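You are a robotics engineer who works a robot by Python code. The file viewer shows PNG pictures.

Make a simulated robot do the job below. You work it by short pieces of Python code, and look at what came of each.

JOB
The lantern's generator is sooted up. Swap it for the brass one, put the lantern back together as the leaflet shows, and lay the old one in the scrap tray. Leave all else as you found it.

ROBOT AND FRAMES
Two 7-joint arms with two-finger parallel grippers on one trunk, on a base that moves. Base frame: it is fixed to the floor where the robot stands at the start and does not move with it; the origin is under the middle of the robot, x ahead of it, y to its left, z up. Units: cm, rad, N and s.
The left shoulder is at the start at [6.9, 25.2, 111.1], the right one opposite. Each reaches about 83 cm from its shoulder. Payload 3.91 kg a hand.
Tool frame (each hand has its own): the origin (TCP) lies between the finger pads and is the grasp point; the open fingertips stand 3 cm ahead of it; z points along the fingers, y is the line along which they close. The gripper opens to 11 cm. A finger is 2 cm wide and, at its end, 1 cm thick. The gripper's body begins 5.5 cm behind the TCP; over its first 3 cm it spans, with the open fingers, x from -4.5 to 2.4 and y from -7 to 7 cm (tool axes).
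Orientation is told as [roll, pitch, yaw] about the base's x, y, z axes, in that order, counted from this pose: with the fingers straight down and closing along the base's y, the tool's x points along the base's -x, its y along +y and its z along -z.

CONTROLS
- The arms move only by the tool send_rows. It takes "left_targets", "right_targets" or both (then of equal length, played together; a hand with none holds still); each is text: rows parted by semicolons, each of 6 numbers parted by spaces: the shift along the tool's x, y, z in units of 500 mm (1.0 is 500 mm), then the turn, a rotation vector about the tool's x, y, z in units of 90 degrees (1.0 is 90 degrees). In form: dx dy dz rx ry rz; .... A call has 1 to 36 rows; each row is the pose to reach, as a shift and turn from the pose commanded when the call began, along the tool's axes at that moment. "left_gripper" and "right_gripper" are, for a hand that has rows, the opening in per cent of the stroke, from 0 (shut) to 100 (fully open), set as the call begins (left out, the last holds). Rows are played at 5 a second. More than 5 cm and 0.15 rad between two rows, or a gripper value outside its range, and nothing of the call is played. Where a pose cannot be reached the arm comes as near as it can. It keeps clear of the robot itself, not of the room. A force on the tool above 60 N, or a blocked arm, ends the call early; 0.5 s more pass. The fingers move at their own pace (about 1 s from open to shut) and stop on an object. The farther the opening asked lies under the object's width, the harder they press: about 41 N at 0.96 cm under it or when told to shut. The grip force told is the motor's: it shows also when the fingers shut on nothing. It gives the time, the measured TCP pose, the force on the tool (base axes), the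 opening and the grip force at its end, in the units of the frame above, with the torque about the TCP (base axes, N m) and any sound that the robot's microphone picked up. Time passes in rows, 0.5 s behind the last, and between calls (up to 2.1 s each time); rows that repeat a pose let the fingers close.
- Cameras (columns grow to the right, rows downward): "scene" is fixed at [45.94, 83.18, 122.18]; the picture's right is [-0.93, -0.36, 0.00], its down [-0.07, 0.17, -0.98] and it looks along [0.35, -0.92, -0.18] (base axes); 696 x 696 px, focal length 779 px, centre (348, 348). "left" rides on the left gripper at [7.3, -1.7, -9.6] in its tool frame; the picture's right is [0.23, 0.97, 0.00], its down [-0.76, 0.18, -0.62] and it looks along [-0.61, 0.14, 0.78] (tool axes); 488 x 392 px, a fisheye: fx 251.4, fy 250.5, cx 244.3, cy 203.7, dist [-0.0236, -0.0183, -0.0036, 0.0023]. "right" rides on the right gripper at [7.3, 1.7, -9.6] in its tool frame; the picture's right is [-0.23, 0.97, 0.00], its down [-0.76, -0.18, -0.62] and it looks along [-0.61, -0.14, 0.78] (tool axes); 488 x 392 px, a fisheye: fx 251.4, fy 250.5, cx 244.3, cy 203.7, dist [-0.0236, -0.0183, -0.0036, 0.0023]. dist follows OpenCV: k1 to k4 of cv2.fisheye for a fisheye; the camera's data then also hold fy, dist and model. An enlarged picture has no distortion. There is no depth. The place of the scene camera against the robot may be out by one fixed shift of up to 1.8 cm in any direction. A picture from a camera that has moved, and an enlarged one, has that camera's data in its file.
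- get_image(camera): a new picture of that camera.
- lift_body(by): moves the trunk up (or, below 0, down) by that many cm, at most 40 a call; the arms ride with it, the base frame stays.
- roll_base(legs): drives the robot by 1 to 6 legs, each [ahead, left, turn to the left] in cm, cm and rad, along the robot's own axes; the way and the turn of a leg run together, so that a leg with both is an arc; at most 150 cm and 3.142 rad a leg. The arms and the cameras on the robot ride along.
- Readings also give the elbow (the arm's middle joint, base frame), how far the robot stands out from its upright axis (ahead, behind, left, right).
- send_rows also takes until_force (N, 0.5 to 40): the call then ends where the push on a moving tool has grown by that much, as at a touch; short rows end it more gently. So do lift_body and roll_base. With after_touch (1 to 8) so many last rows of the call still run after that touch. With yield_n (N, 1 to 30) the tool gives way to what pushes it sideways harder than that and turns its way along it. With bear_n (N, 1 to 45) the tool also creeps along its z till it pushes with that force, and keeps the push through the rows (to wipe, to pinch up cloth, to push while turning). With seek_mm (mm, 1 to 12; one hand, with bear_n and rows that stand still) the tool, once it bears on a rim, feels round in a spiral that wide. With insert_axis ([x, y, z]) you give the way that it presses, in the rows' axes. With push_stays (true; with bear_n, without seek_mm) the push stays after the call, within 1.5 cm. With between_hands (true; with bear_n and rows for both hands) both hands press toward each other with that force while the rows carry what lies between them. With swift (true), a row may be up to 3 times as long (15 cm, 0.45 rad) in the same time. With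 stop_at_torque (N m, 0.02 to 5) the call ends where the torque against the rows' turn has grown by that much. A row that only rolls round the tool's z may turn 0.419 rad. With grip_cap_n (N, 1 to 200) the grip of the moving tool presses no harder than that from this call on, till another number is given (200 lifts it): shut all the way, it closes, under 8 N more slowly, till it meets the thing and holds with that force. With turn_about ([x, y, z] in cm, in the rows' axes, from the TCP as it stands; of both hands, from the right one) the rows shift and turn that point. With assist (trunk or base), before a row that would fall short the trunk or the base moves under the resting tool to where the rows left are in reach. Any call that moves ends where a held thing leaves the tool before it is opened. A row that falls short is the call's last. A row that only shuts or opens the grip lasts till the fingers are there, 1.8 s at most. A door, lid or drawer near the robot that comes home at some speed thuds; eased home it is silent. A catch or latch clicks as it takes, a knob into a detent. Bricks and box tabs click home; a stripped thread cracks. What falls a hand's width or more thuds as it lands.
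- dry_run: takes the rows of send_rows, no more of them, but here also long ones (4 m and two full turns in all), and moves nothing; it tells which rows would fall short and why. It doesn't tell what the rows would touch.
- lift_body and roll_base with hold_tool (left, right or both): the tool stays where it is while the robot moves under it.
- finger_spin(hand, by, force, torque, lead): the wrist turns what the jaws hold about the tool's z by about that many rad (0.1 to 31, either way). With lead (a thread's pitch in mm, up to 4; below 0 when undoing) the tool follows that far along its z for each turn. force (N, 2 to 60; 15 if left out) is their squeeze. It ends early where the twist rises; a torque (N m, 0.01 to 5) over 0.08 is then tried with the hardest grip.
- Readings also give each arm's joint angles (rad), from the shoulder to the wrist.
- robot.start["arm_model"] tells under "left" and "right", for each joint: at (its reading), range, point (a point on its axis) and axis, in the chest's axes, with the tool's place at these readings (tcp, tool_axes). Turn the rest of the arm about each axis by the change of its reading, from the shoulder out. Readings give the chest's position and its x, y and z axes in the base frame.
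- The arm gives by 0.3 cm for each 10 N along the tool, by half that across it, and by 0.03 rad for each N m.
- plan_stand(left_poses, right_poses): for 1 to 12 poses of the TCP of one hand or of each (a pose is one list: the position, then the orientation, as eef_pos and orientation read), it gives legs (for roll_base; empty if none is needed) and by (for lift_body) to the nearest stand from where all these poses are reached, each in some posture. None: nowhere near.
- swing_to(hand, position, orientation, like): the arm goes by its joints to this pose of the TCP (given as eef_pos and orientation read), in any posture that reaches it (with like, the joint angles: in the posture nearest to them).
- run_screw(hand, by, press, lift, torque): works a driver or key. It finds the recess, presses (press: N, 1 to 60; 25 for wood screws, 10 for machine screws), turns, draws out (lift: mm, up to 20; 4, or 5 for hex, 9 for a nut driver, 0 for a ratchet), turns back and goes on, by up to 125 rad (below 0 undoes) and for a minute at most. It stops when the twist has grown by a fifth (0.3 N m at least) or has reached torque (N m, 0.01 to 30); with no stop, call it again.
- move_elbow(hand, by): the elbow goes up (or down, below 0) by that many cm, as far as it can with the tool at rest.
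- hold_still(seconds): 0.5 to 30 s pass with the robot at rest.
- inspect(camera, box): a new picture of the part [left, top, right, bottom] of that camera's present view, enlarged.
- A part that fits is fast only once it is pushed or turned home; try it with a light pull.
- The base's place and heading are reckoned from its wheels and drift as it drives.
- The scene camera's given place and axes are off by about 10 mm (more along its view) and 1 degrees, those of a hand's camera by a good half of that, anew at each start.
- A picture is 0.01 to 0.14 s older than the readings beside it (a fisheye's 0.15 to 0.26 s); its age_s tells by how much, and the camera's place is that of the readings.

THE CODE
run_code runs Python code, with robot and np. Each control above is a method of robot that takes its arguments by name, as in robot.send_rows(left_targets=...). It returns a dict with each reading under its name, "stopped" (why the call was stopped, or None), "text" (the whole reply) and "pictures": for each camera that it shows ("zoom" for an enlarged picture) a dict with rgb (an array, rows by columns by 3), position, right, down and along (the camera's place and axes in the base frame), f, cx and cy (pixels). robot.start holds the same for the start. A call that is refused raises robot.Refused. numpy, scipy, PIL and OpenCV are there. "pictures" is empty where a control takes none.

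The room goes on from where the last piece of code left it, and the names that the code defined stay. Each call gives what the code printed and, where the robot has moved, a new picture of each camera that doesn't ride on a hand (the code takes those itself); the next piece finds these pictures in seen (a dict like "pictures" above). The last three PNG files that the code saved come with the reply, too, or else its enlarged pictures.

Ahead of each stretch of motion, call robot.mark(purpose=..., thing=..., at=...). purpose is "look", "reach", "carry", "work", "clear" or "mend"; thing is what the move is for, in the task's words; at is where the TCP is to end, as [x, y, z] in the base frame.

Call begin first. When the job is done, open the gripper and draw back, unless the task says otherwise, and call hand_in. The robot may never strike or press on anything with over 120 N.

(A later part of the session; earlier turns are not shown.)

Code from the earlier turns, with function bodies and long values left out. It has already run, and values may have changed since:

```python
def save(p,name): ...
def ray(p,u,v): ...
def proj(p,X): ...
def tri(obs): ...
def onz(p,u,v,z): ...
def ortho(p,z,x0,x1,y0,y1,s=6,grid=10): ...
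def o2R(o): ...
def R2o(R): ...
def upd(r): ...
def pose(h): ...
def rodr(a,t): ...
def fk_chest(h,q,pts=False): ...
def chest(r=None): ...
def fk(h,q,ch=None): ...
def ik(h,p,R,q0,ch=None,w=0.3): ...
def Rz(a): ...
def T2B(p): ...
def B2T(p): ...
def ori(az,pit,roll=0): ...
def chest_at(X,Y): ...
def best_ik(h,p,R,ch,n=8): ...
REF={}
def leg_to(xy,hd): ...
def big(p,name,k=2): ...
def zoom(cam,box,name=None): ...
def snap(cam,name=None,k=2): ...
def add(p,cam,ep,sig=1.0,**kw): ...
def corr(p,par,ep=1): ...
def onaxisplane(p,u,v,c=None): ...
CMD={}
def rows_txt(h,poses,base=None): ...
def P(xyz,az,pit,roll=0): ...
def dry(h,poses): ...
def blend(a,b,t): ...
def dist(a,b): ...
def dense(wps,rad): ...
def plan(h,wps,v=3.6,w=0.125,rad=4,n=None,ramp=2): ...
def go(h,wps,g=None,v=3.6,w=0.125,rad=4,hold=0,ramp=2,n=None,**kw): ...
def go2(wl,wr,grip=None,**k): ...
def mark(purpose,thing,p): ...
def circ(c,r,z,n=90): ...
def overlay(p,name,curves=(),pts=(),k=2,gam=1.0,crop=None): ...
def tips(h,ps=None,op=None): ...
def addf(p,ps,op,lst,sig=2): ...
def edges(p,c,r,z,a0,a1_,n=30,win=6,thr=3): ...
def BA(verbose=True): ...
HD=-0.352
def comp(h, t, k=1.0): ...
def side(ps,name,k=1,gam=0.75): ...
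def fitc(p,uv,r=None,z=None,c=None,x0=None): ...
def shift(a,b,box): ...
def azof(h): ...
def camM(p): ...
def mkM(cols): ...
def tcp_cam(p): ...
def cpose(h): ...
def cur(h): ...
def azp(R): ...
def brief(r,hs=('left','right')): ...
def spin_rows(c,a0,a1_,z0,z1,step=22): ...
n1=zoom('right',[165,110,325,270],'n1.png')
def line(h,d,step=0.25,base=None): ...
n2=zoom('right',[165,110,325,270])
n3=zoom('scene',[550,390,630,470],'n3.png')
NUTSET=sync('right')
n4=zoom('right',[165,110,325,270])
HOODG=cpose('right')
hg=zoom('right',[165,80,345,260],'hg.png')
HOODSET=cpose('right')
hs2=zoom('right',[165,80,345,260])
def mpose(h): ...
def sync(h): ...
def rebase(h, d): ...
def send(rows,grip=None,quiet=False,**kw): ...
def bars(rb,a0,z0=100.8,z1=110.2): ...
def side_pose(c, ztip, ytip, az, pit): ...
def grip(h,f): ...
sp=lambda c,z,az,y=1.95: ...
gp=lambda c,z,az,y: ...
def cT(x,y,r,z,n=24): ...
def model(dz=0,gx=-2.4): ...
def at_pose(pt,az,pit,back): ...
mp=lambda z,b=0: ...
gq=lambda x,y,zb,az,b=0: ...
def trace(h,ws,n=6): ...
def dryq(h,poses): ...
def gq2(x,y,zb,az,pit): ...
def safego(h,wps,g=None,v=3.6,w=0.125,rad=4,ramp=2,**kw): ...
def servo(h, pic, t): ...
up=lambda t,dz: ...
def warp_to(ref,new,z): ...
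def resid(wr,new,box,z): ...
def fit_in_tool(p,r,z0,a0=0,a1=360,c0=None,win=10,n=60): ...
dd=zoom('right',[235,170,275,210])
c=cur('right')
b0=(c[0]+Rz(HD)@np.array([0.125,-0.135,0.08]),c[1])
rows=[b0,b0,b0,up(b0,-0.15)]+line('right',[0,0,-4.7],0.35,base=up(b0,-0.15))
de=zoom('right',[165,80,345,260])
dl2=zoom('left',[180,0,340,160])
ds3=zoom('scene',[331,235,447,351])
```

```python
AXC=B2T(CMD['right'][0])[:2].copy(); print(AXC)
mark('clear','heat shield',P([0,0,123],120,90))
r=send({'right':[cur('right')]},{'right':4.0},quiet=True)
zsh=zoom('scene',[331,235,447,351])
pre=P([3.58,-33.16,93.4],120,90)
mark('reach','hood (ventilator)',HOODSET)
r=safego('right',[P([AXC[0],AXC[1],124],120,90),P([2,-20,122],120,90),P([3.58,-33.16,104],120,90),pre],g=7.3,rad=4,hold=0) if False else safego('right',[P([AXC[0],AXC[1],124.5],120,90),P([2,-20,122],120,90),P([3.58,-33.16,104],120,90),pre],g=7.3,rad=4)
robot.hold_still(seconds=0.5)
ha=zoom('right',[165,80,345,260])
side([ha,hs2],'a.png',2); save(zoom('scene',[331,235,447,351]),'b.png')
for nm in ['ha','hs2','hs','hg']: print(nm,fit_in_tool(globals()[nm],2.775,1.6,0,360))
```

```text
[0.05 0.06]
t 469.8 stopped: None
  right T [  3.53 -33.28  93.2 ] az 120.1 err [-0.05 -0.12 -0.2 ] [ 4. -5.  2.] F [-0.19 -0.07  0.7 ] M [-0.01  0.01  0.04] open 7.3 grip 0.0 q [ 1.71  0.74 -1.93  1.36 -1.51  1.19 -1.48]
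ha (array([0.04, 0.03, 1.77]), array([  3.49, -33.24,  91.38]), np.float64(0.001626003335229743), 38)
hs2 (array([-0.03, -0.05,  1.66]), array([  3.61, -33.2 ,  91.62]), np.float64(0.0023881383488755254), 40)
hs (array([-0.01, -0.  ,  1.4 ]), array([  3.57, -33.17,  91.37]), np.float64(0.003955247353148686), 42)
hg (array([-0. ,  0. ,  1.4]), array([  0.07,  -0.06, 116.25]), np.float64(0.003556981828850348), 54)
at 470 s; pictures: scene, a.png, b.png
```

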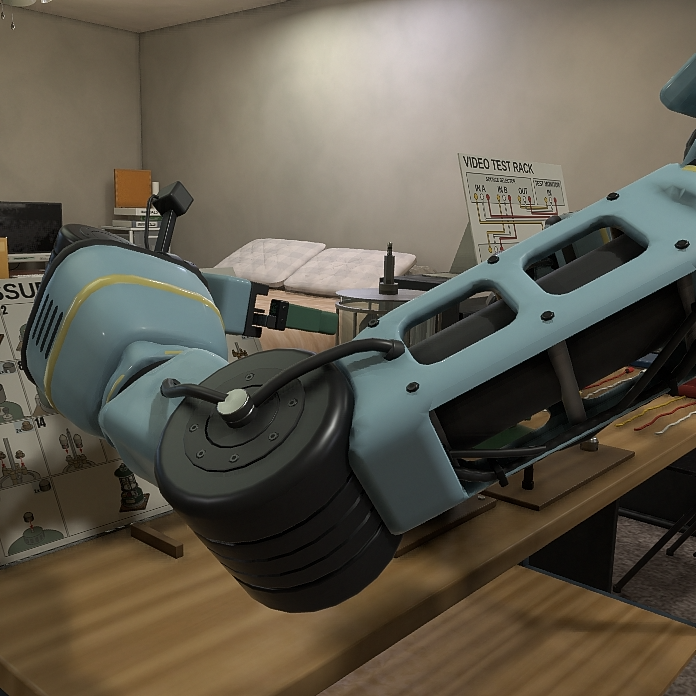

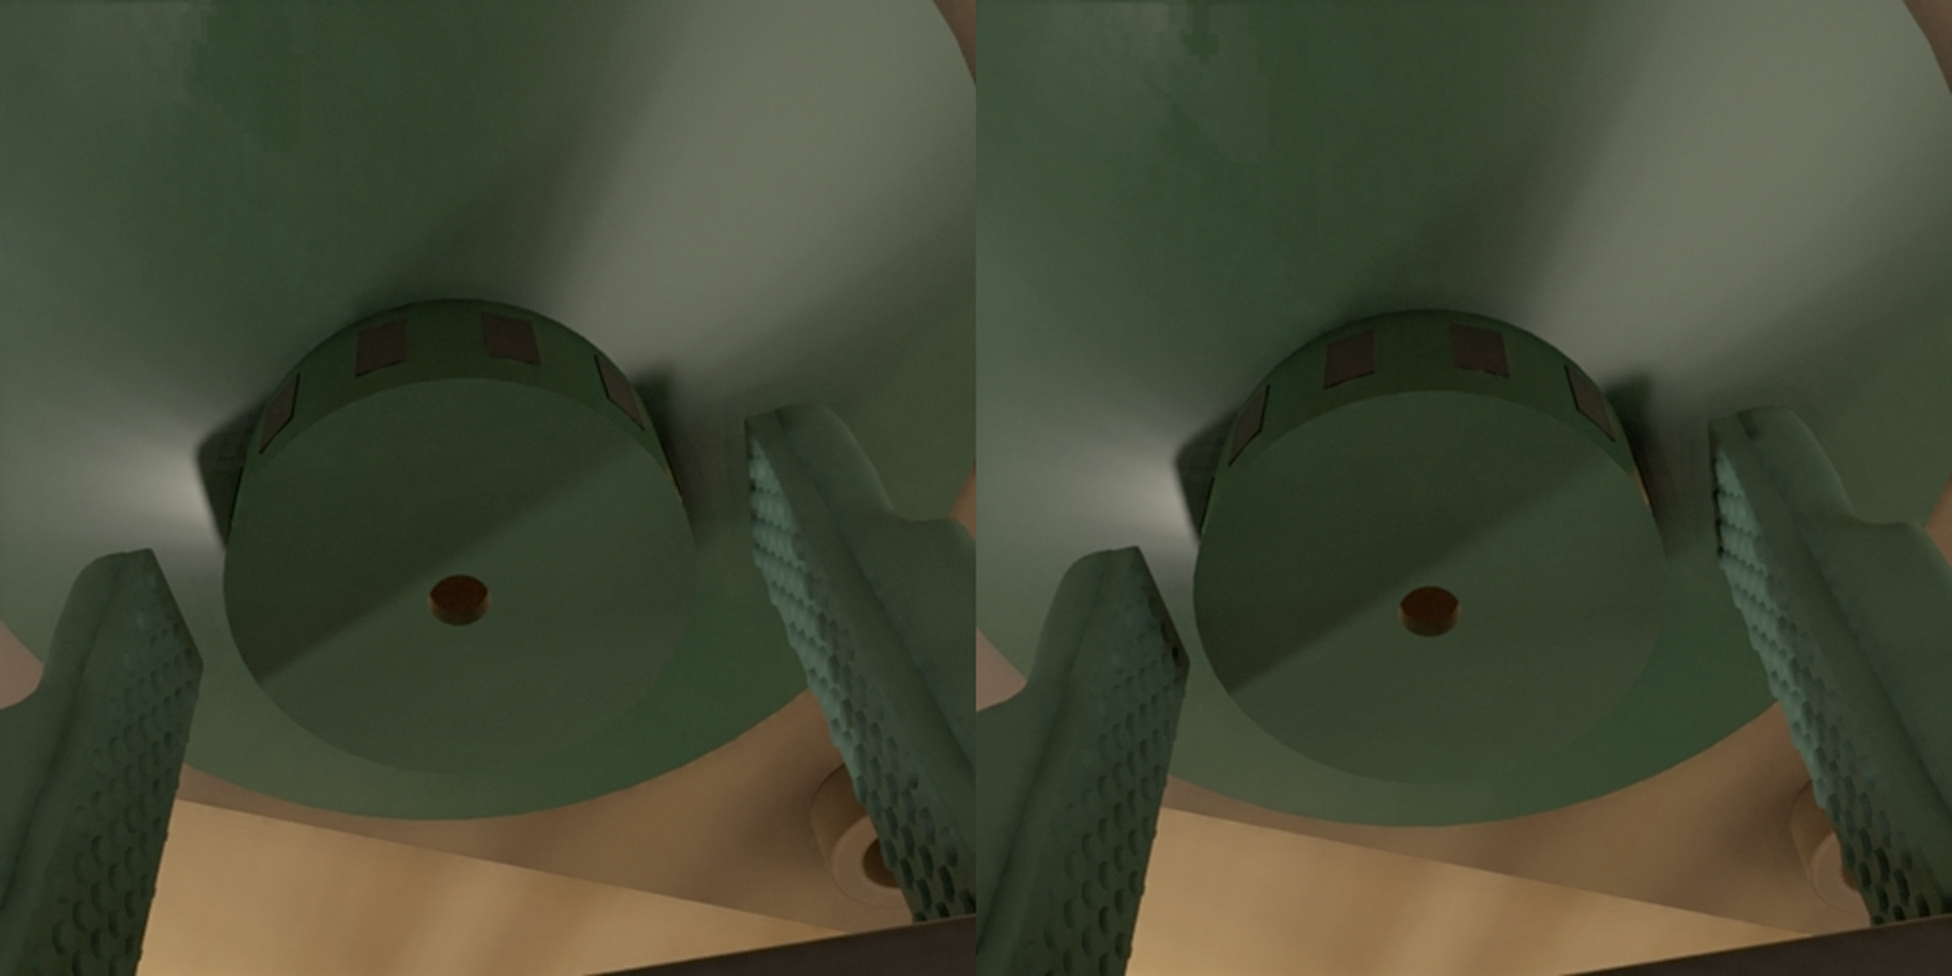

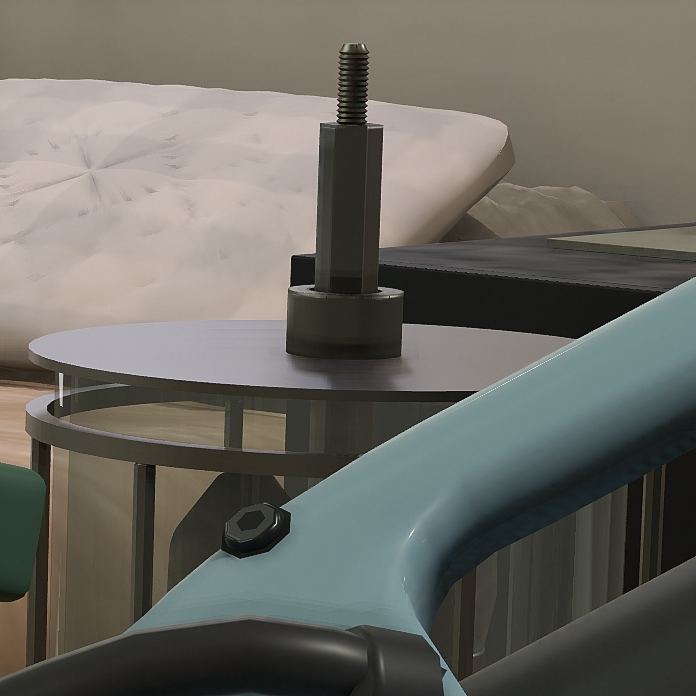

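```python
c=cur('right'); tg_=(c[0]+c[1]@np.array([0.04,0.03,0.37]),c[1])
r=send({'right':[tg_,tg_]},quiet=True)
r=grip('right',15)
hb=zoom('right',[165,80,345,260]); o=fit_in_tool(hb,2.775,1.4,0,360); print(o)
assert 5.2<r['right_opening']<5.7
mark('carry','hood (ventilator)',HOODG)
cT_=B2T(cur('right')[0]); ax=[0.02,-0.02]
r=safego('right',[P([cT_[0],cT_[1],110],120,90),P([2.5,-22,126],120,90),P([*ax,128],120,90),P([*ax,124.6],120,90)],v=3.2,rad=4)
r=upd(robot.hold_still(seconds=0.5))
hc=zoom('right',[165,80,345,260]); print(fit_in_tool(hc,2.775,1.4,0,360))
dl2=zoom('left',[180,0,340,160]); ds3=zoom('scene',[311,170,467,326])
side([hc,dl2],'a.png',2,0.6); side([ds3],'b.png',1.5,0.6)
```

```text
t 472.6 stopped: None
  right T [  3.59 -33.08  92.83] az 120.1 err [ 0.01  0.03 -0.2 ] [ 5. -4.  2.] F [-0.08  0.05  0.04] M [ 0.01 -0.02  0.  ] open 5.48 grip 12.4 q [ 1.7   0.73 -1.93  1.35 -1.51  1.19 -1.48]
(array([0.02, 0.  , 1.41]), array([  3.59, -33.06,  91.42]), np.float64(0.0026238106773121264), 40)
t 477.3 stopped: None
  right T [  0.08  -0.19 124.65] az 120.0 err [ 0.06 -0.17  0.05] [ 2. -5.  1.] F [ 0.54  0.84 -1.4 ] M [-0.    0.01  0.03] open 5.48 grip 12.5 q [ 2.17  0.02 -1.69  1.06 -1.14  1.69 -1.05]
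(array([0.03, 0.  , 1.39]), array([  0.08,  -0.17, 123.22]), np.float64(0.0019271337259256674), 51)
at 478 s; pictures: scene, a.png, b.png
```

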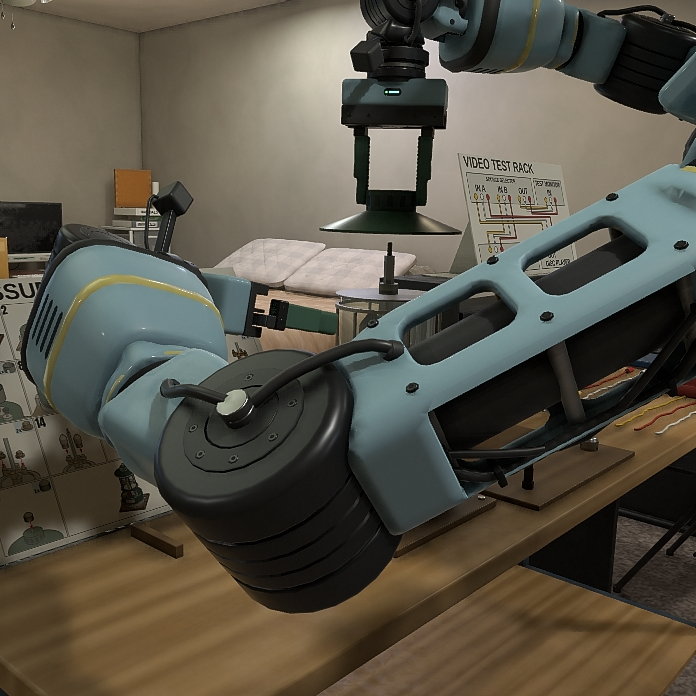

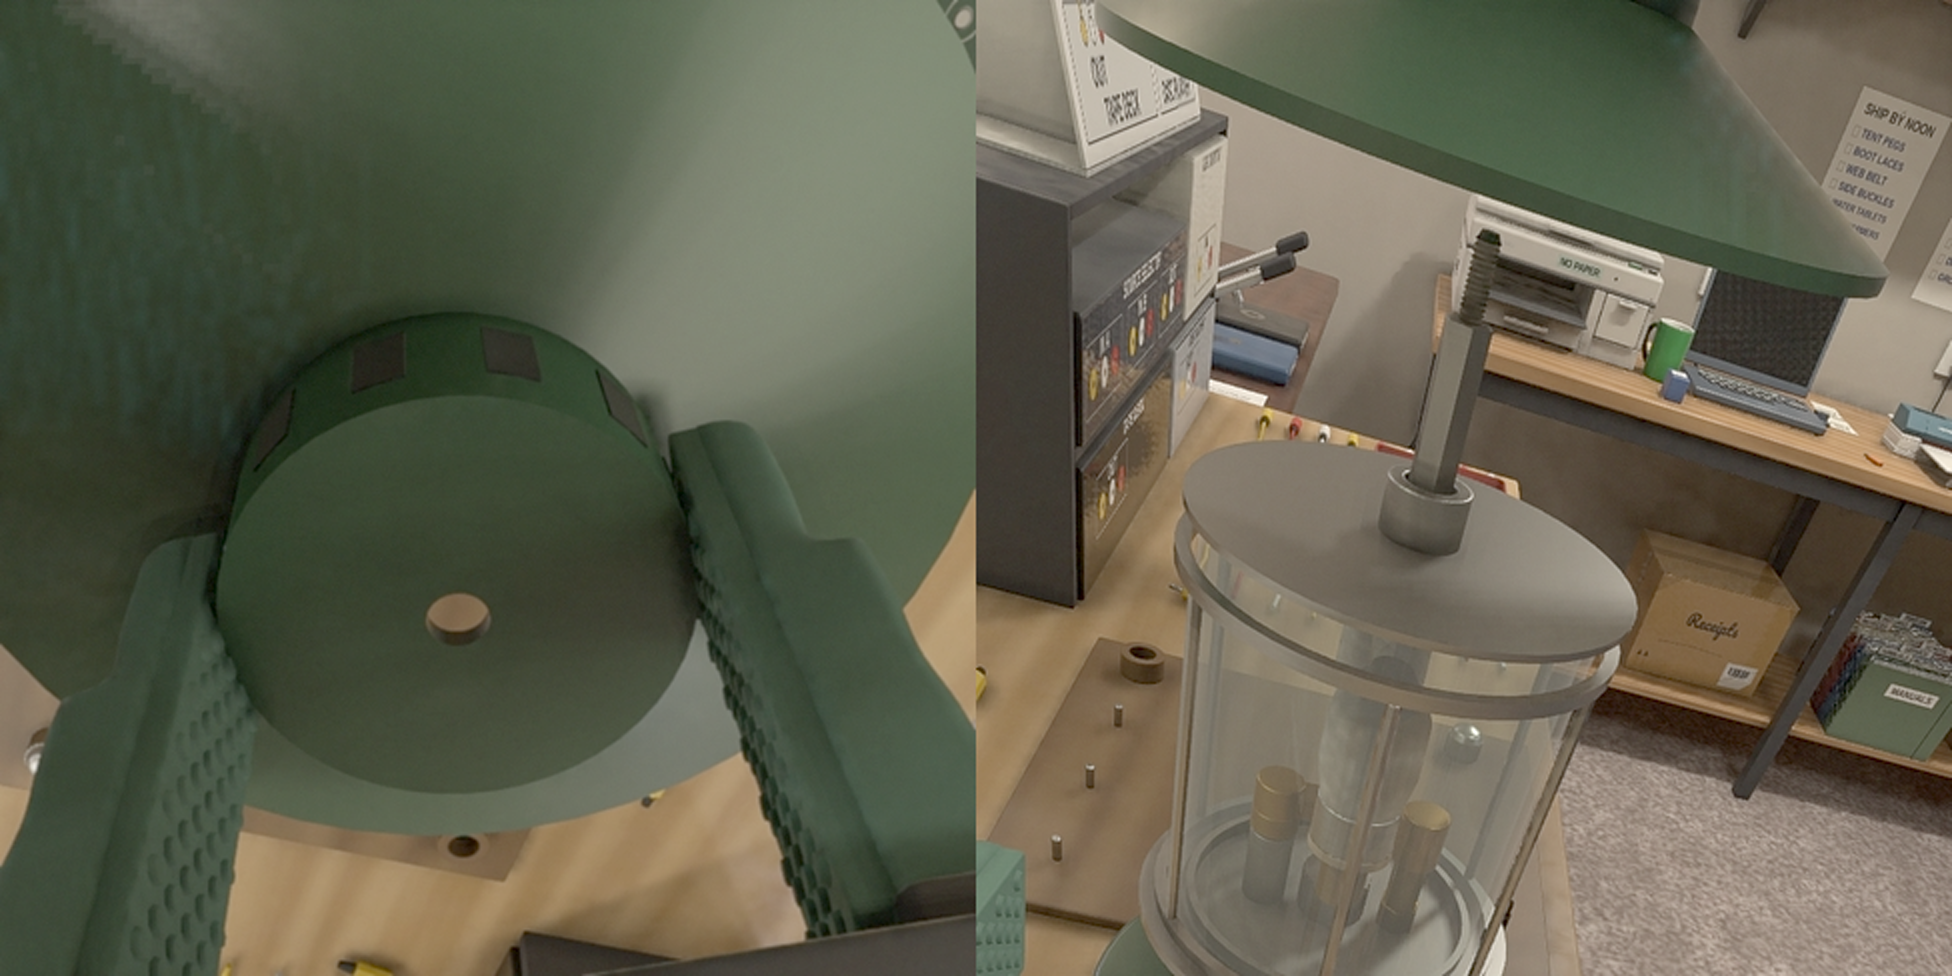

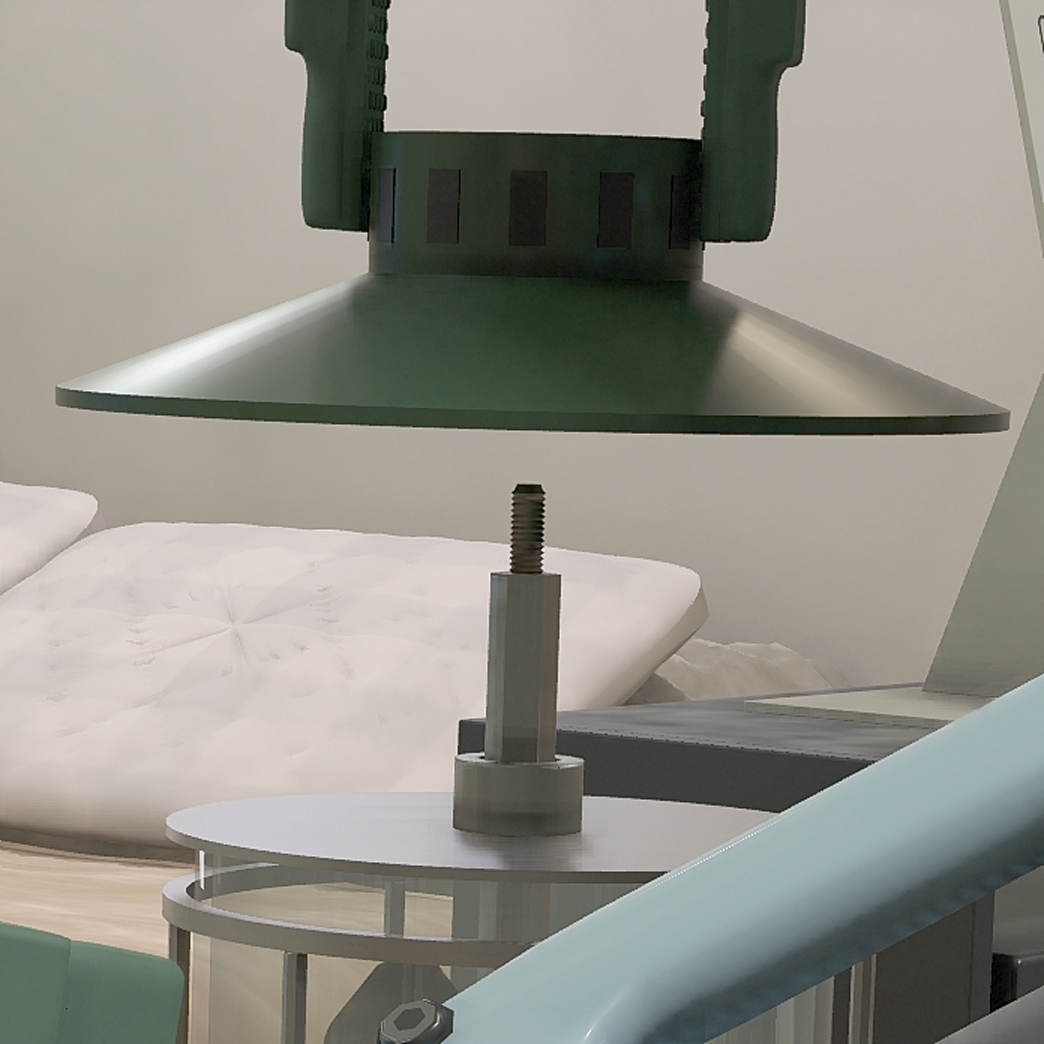

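```python
rodL=zoom('left',[220,0,320,100]); rodS=zoom('scene',[356,225,424,293])
t=P([0.02,0.03,119.6],120,90)
r=send({'right':plan('right',[t],v=1.2,ramp=1)+[t]},until_force=3)
r=upd(robot.hold_still(seconds=0.5))
hd=zoom('right',[235,170,275,210]); hl=zoom('left',[220,0,320,100]); hS=zoom('scene',[356,225,424,293])
side([hd,hl,rodL],'a.png',1.35,0.6); side([hS,rodS],'b.png',1.4,0.6)
```

```text
t 480.2 stopped: None
  right T [  0.07  -0.2  119.41] az 120.1 err [ 0.05 -0.23 -0.19] [ 4. -4.  3.] F [ 0.52 -0.55 -1.1 ] M [-0.01  0.02 -0.02] open 5.48 grip 12.0 q [ 2.1   0.06 -1.72  1.16 -1.19  1.6  -1.01]
at 481 s; pictures: scene, a.png, b.png
```

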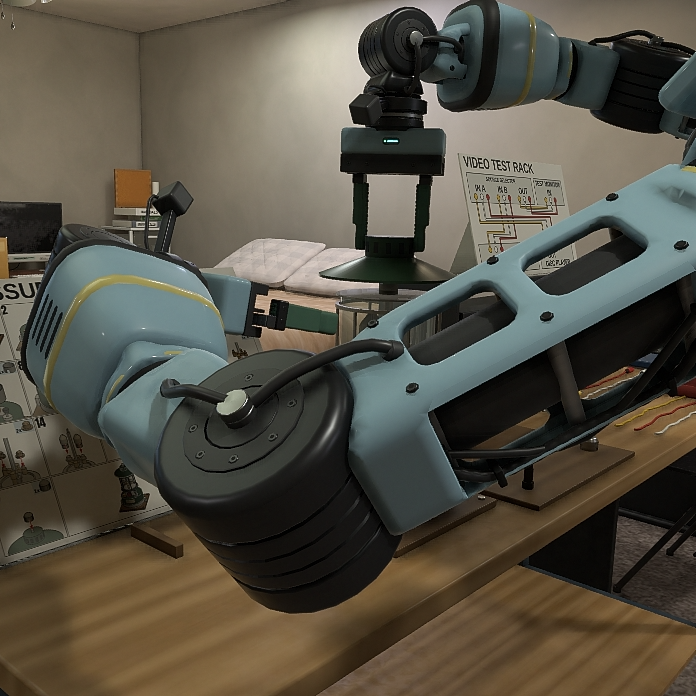

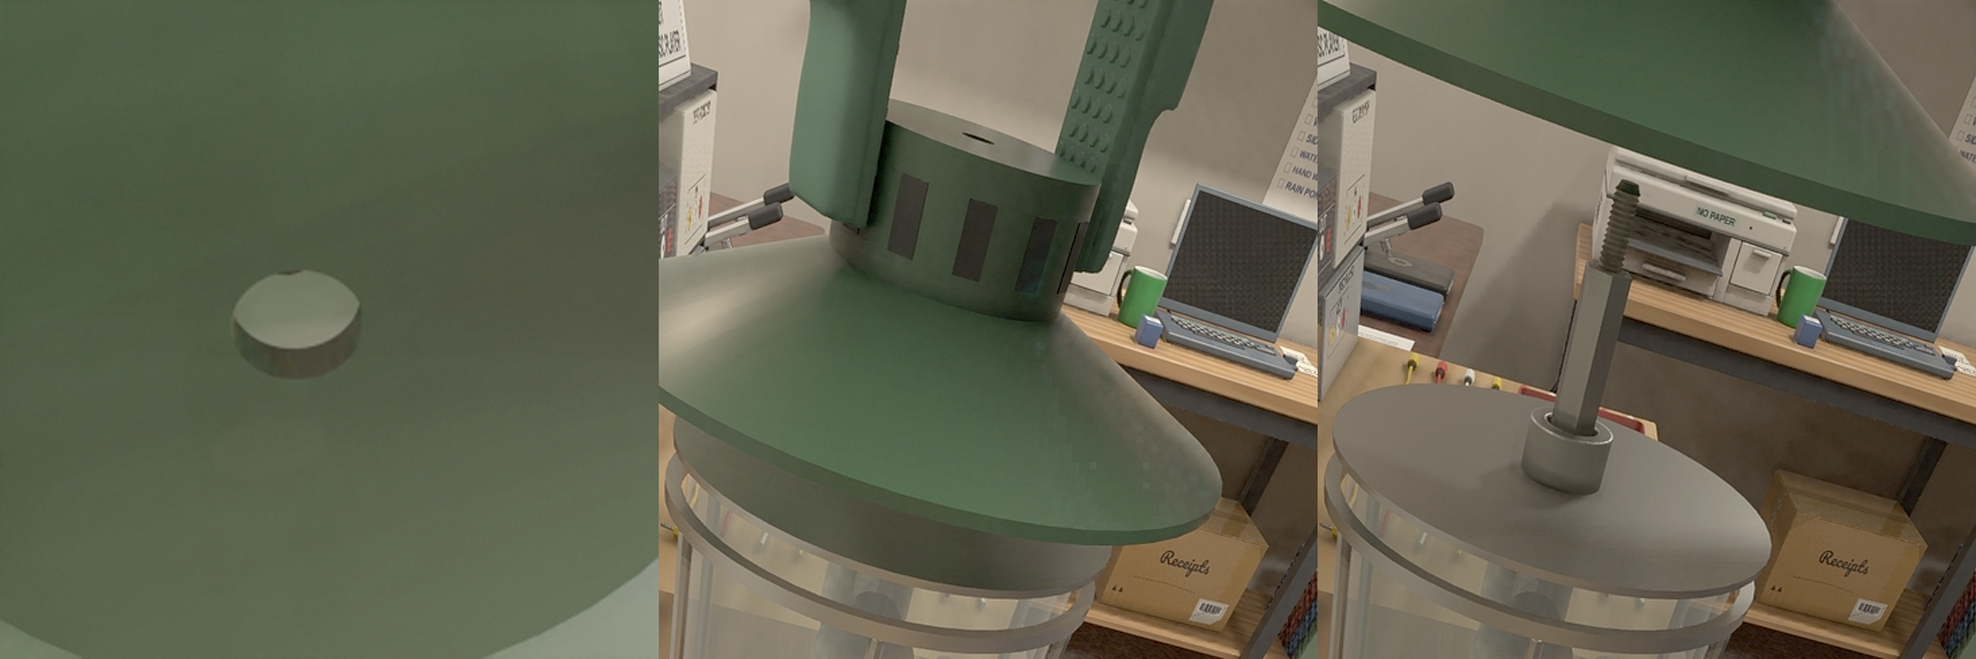

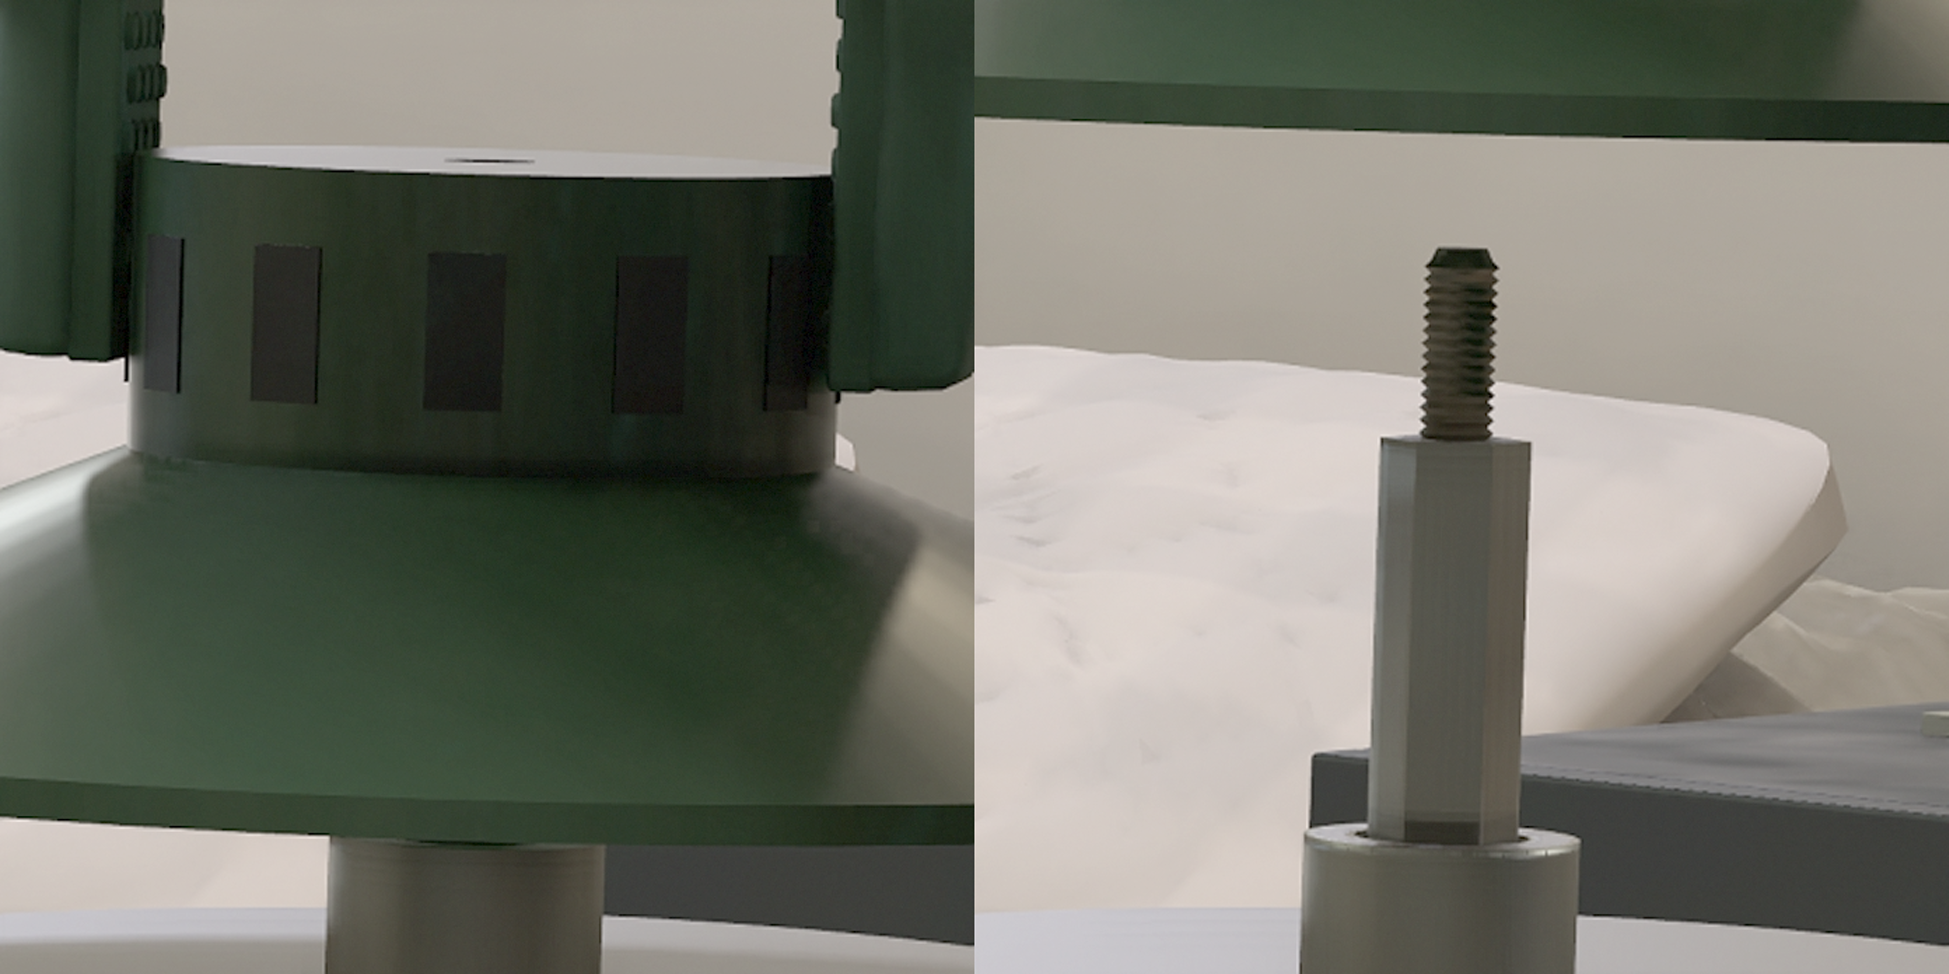

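```python
c=cur('right'); b0=(c[0]+Rz(HD)@np.array([-0.05,0.075,0]),c[1])
rows=[up(b0,-0.05),up(b0,-0.1)]+line('right',[0,0,-2.3],0.25,base=up(b0,-0.1))
r=send({'right':rows},until_force=3)
print(B2T(CMD['right'][0]))
he=zoom('right',[165,80,345,260]); print(fit_in_tool(he,2.775,1.4,0,360))
hS=zoom('scene',[331,220,447,336])
side([he,hg],'a.png',2,0.6); side([hS,REF['top']],'b.png',1.4,0.6)
```

```text
t 483.6 stopped: stopped in row 12 (right hand): the force on the tool changed by as much as was asked; the commanded pose now lies on the row's line, as far along as the tool got
  right T [  0.05  -0.19 117.66] az 120.2 err [ 0.08 -0.29  0.01] [ 5. -2.  3.] F [ 0.43 -0.59  1.  ] M [-0.01 -0.01 -0.02] open 5.48 grip 11.9 q [ 2.08  0.06 -1.73  1.19 -1.21  1.57 -0.99]
  > stopped in row 12 (right hand): the force on the tool changed by as much as was asked; the commanded pose now lies on the row's line, as far along as the tool got
[ -0.03   0.1  117.65]
(array([0.02, 0.  , 1.4 ]), array([  0.04,  -0.16, 116.26]), np.float64(0.004481278864665746), 53)
at 484 s; pictures: scene, a.png, b.png
```

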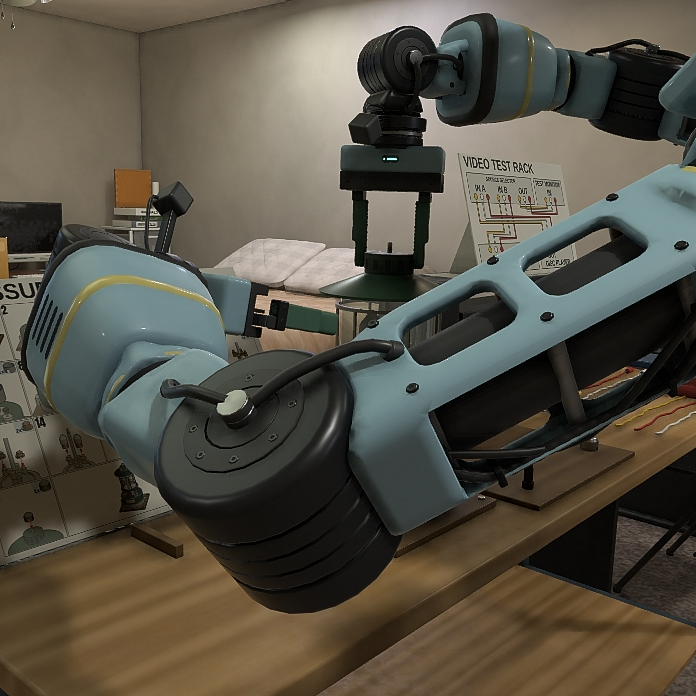

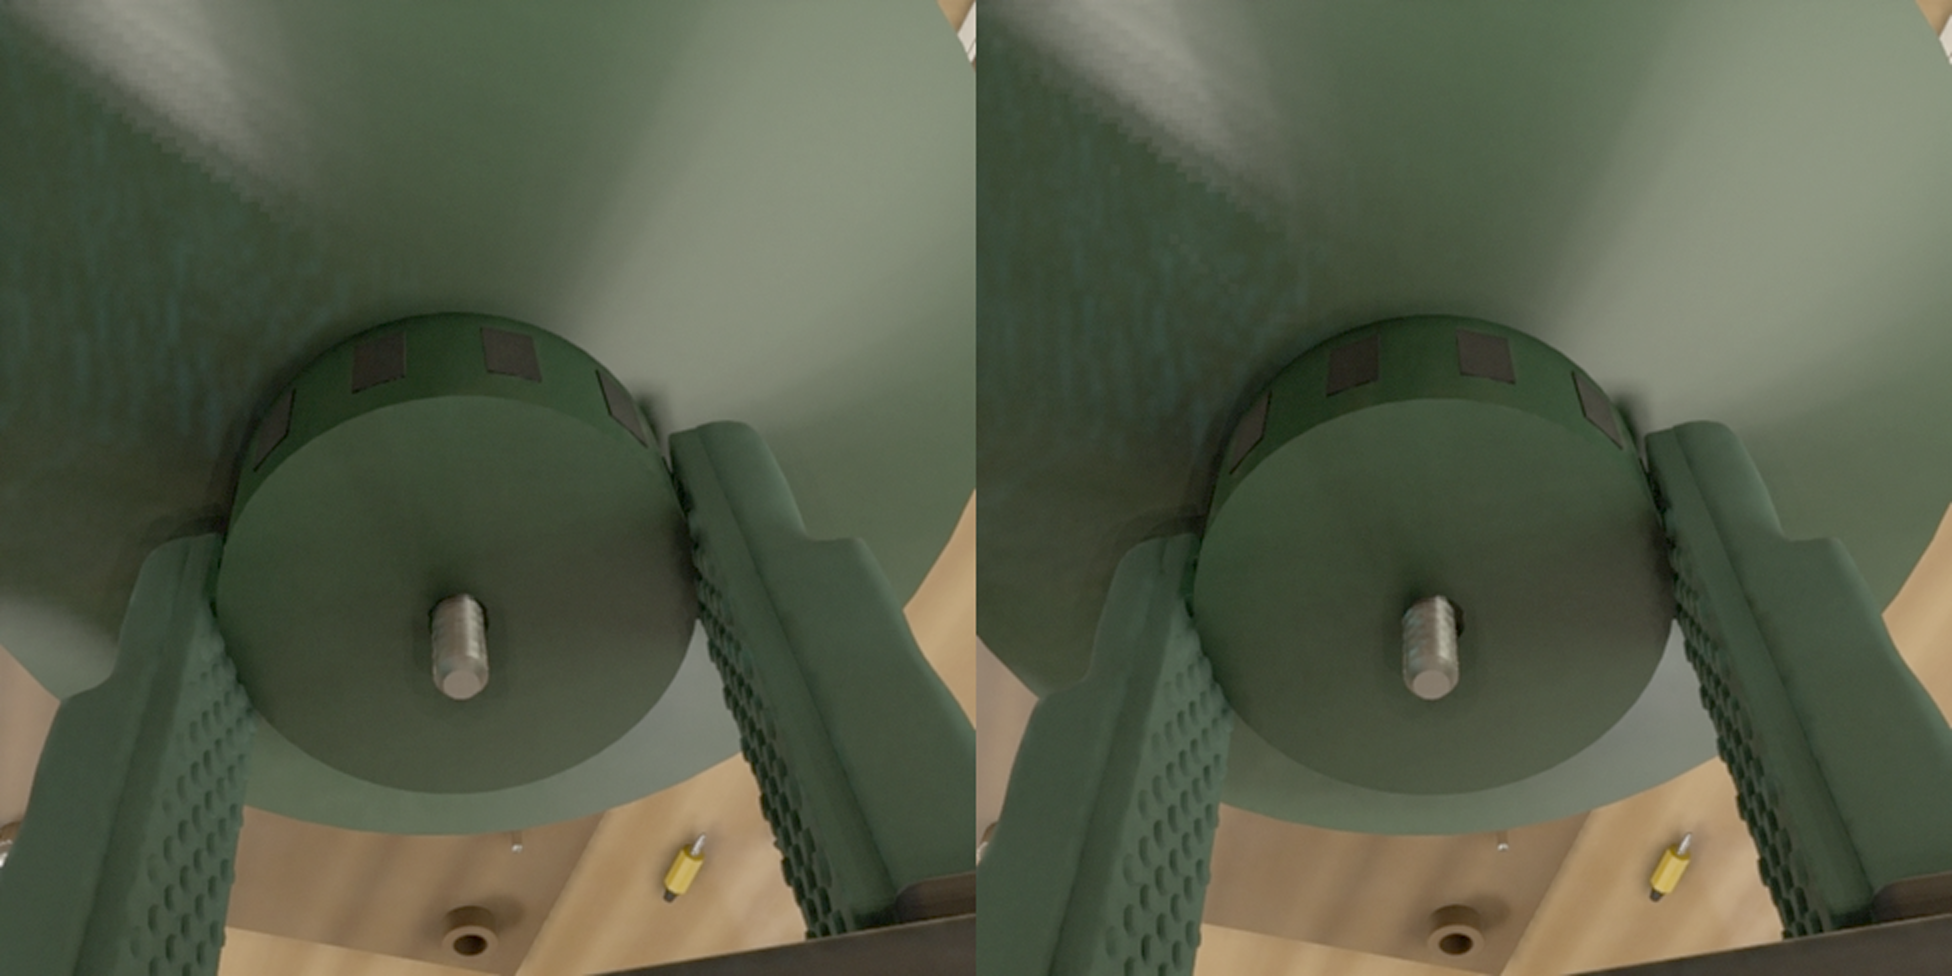

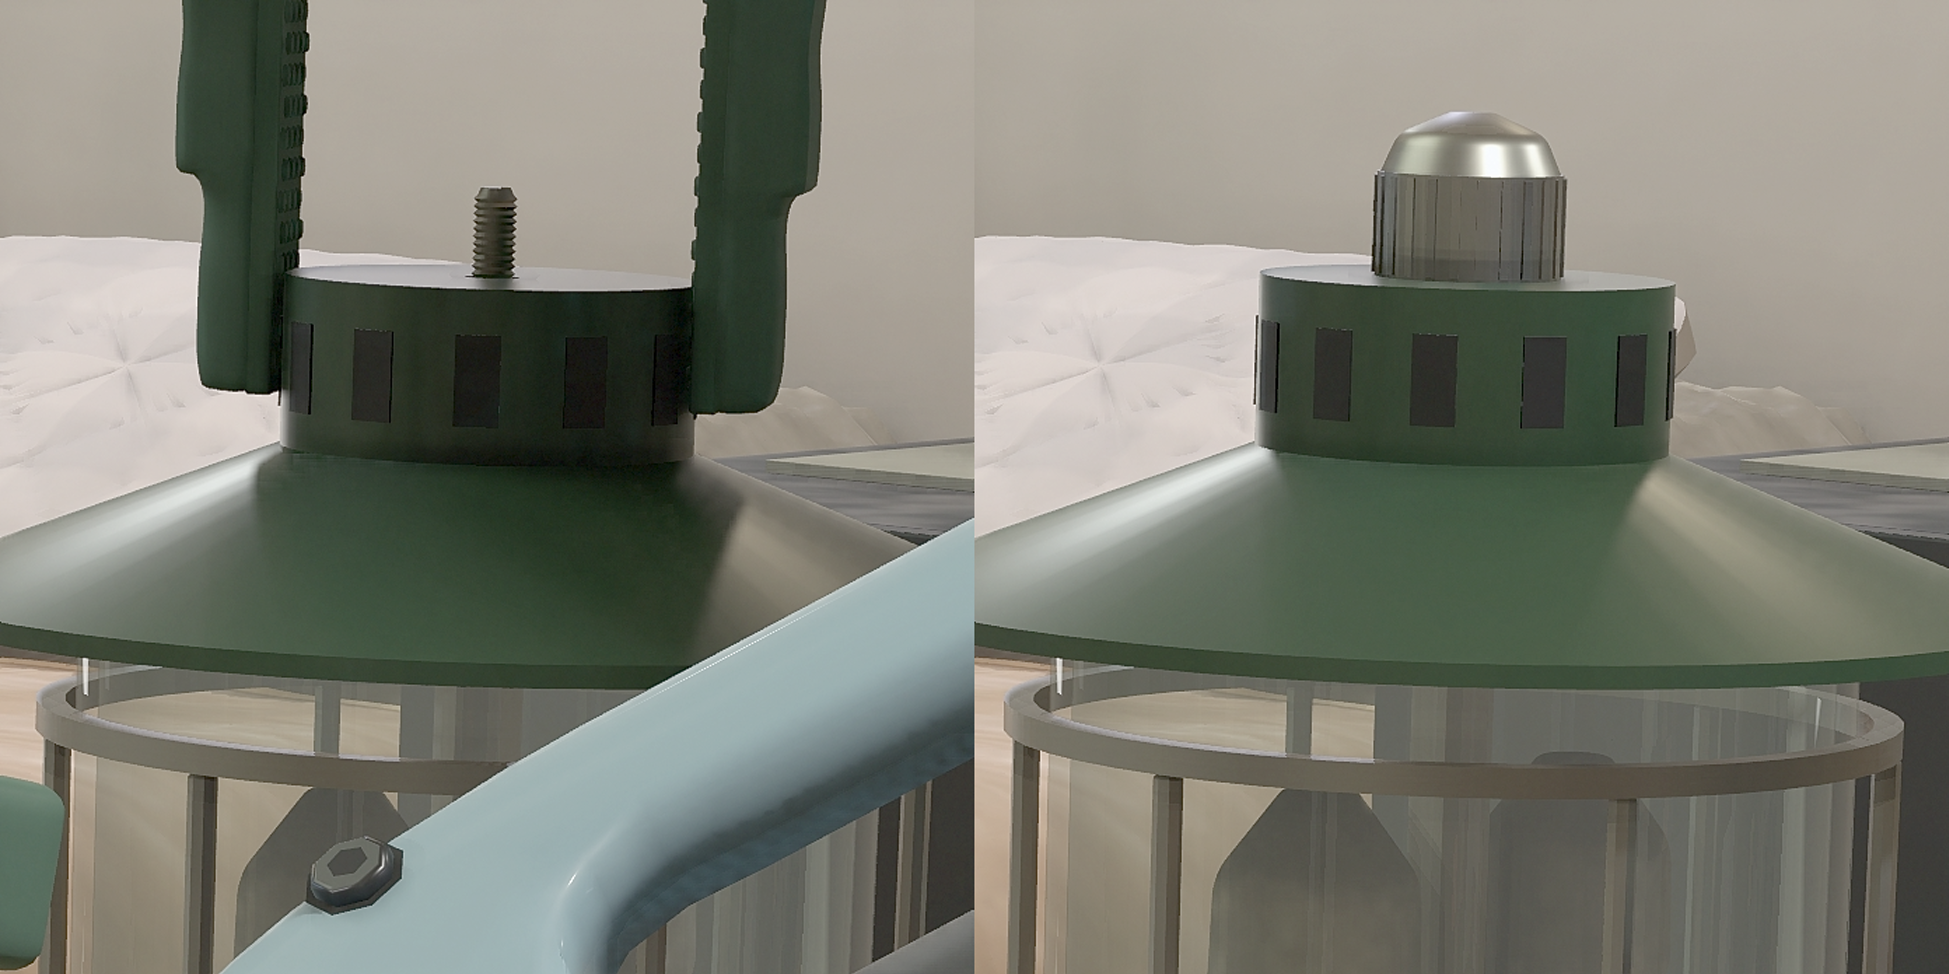

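```python
AXC=B2T(CMD['right'][0])[:2].copy()
mark('clear','hood (ventilator)',P([0,0,123],120,90))
r=send({'right':[cur('right')]},{'right':7.0},quiet=True)
r=send({'right':[up(cur('right'),1.0),up(cur('right'),3.0)]},quiet=True) if False else r
pre=P([-9.03,-38.01,91.0],120,90)
mark('reach','top nut',NUTSET)
rows=plan('right',[P([AXC[0],AXC[1],125],120,90),P([-5,-22,122],120,90),P([-9.03,-38.01,103],120,90),pre],rad=4)
print(len(rows),dryq('right',rows))
for nm in ['n1','n2','n3','n4']:
    p=globals()[nm]; print(nm,np.asarray(p['rgb']).shape,p.get('cam'),B2T(p['tcp'][0]) if 'tcp' in p else None,p.get('f'))
side([x for x in [n1,n2,n3,n4] if np.asarray(x['rgb']).shape[0]==488],'a.png',1)
```

```text
21 every row is in reach
n1 (488, 488, 3) right [ -9.04 -38.09  91.2 ] 698.5
n2 (488, 488, 3) right [ -8.95 -38.12  89.96] 698.5
n3 (696, 696, 3) scene None 6778.9
n4 (488, 488, 3) right [ -8.93 -38.07  90.32] 698.5
at 484 s; pictures: scene, a.png
```

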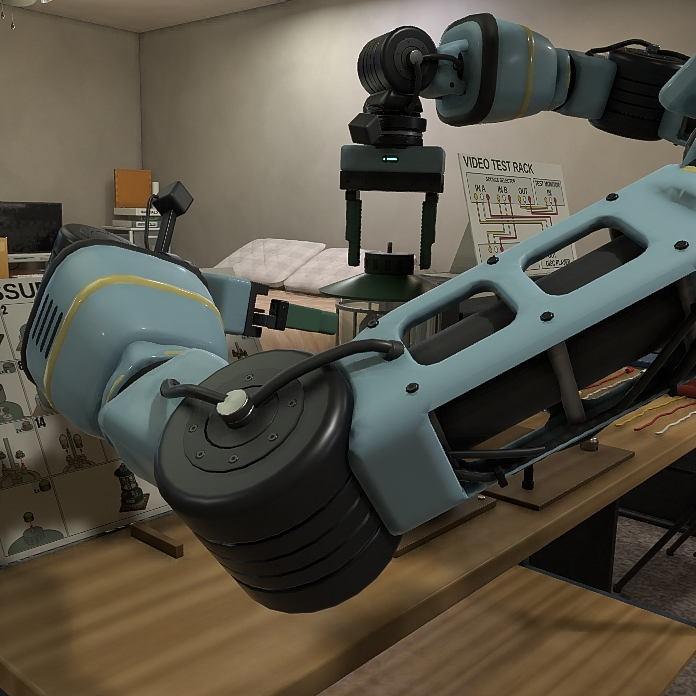

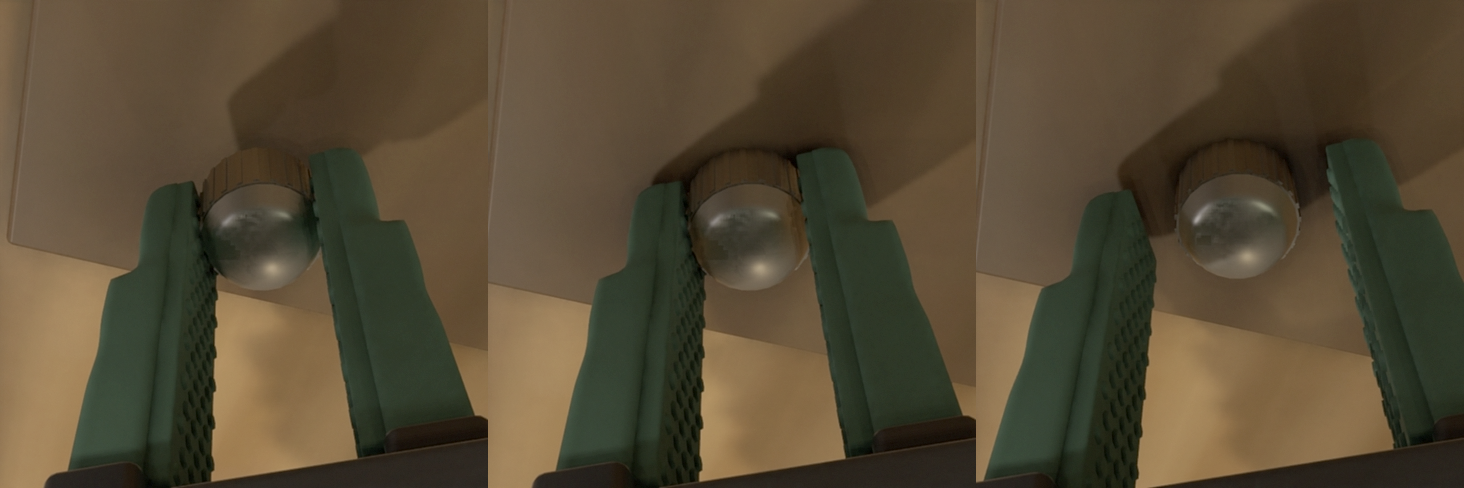

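```python
pre=P([-9.03,-38.01,90.5],120,90)
r=safego('right',[P([AXC[0],AXC[1],125],120,90),P([-5,-22,122],120,90),P([-9.03,-38.01,103],120,90),pre],rad=4)
r=upd(robot.hold_still(seconds=0.5))
# find the zoom box used for the nut references
best=None
for cx,cy in [(250,185),(245,195),(245,185),(250,190),(240,195),(245,190),(240,185)]:
    pass
na_=zoom('right',[170,120,320,270])
w=warp_to(n4,na_,88.0)
side([na_,w],'a.png',2)
print(B2T(tcp_cam(na_)[0]),B2T(tcp_cam(n4)[0]),B2T(tcp_cam(n2)[0]))
for nm,z0 in [('na_',2.3),('n4',2.1),('n2',1.8),('n1',1.8)]: print(nm,fit_in_tool(globals()[nm],1.2,z0,40,200,win=8))
```

```text
t 488.8 stopped: None
  right T [ -9.11 -38.    90.05] az 120.2 err [-0.08  0.01 -0.45] [ 5. -2.  3.] F [-0.48  0.14  0.2 ] M [ 0.02  0.01 -0.04] open 6.97 grip 0.1 q [ 1.71  1.09 -2.03  1.85 -1.73  1.11 -1.29]
[ -9.11 -38.02  90.09] [ -9.02 -38.04  90.49] [ -9.03 -38.01  89.87]
na_ (array([-0.23, -0.13,  2.81]), array([ -9.1 , -38.27,  87.28]), np.float64(0.003849456330818039), 14)
Traceback (most recent call last):
  File "code120", line 12, in <module>
    for nm,z0 in [('na_',2.3),('n4',2.1),('n2',1.8),('n1',1.8)]: print(nm,fit_in_tool(globals()[nm],1.2,z0,40,200,win=8))
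                                                                          ~~~~~~~~~~~^^^^^^^^^^^^^^^^^^^^^^^^^^^^^^^^^^^
  File "code106", line 6, in fit_in_tool
    g,res=fitc(p,uv,r=r,x0=[c[0],c[1],r,z]); c=g[:2]; z=g[3]
          ~~~~^^^^^^^^^^^^^^^^^^^^^^^^^^^^^
  File "code32", line 2, in fitc
    q=corr(p,PAR); d=np.stack([(uv[:,0]-q['cx'])/q['f'],(uv[:,1]-q['cy'])/q['f'],np.ones(len(uv))],1)@np.array([q['right'],q['down'],q['along']])
                                ~~^^^^^
IndexError: too many indices for array: array is 1-dimensional, but 2 were indexed
at 489 s; pictures: scene, a.png
```

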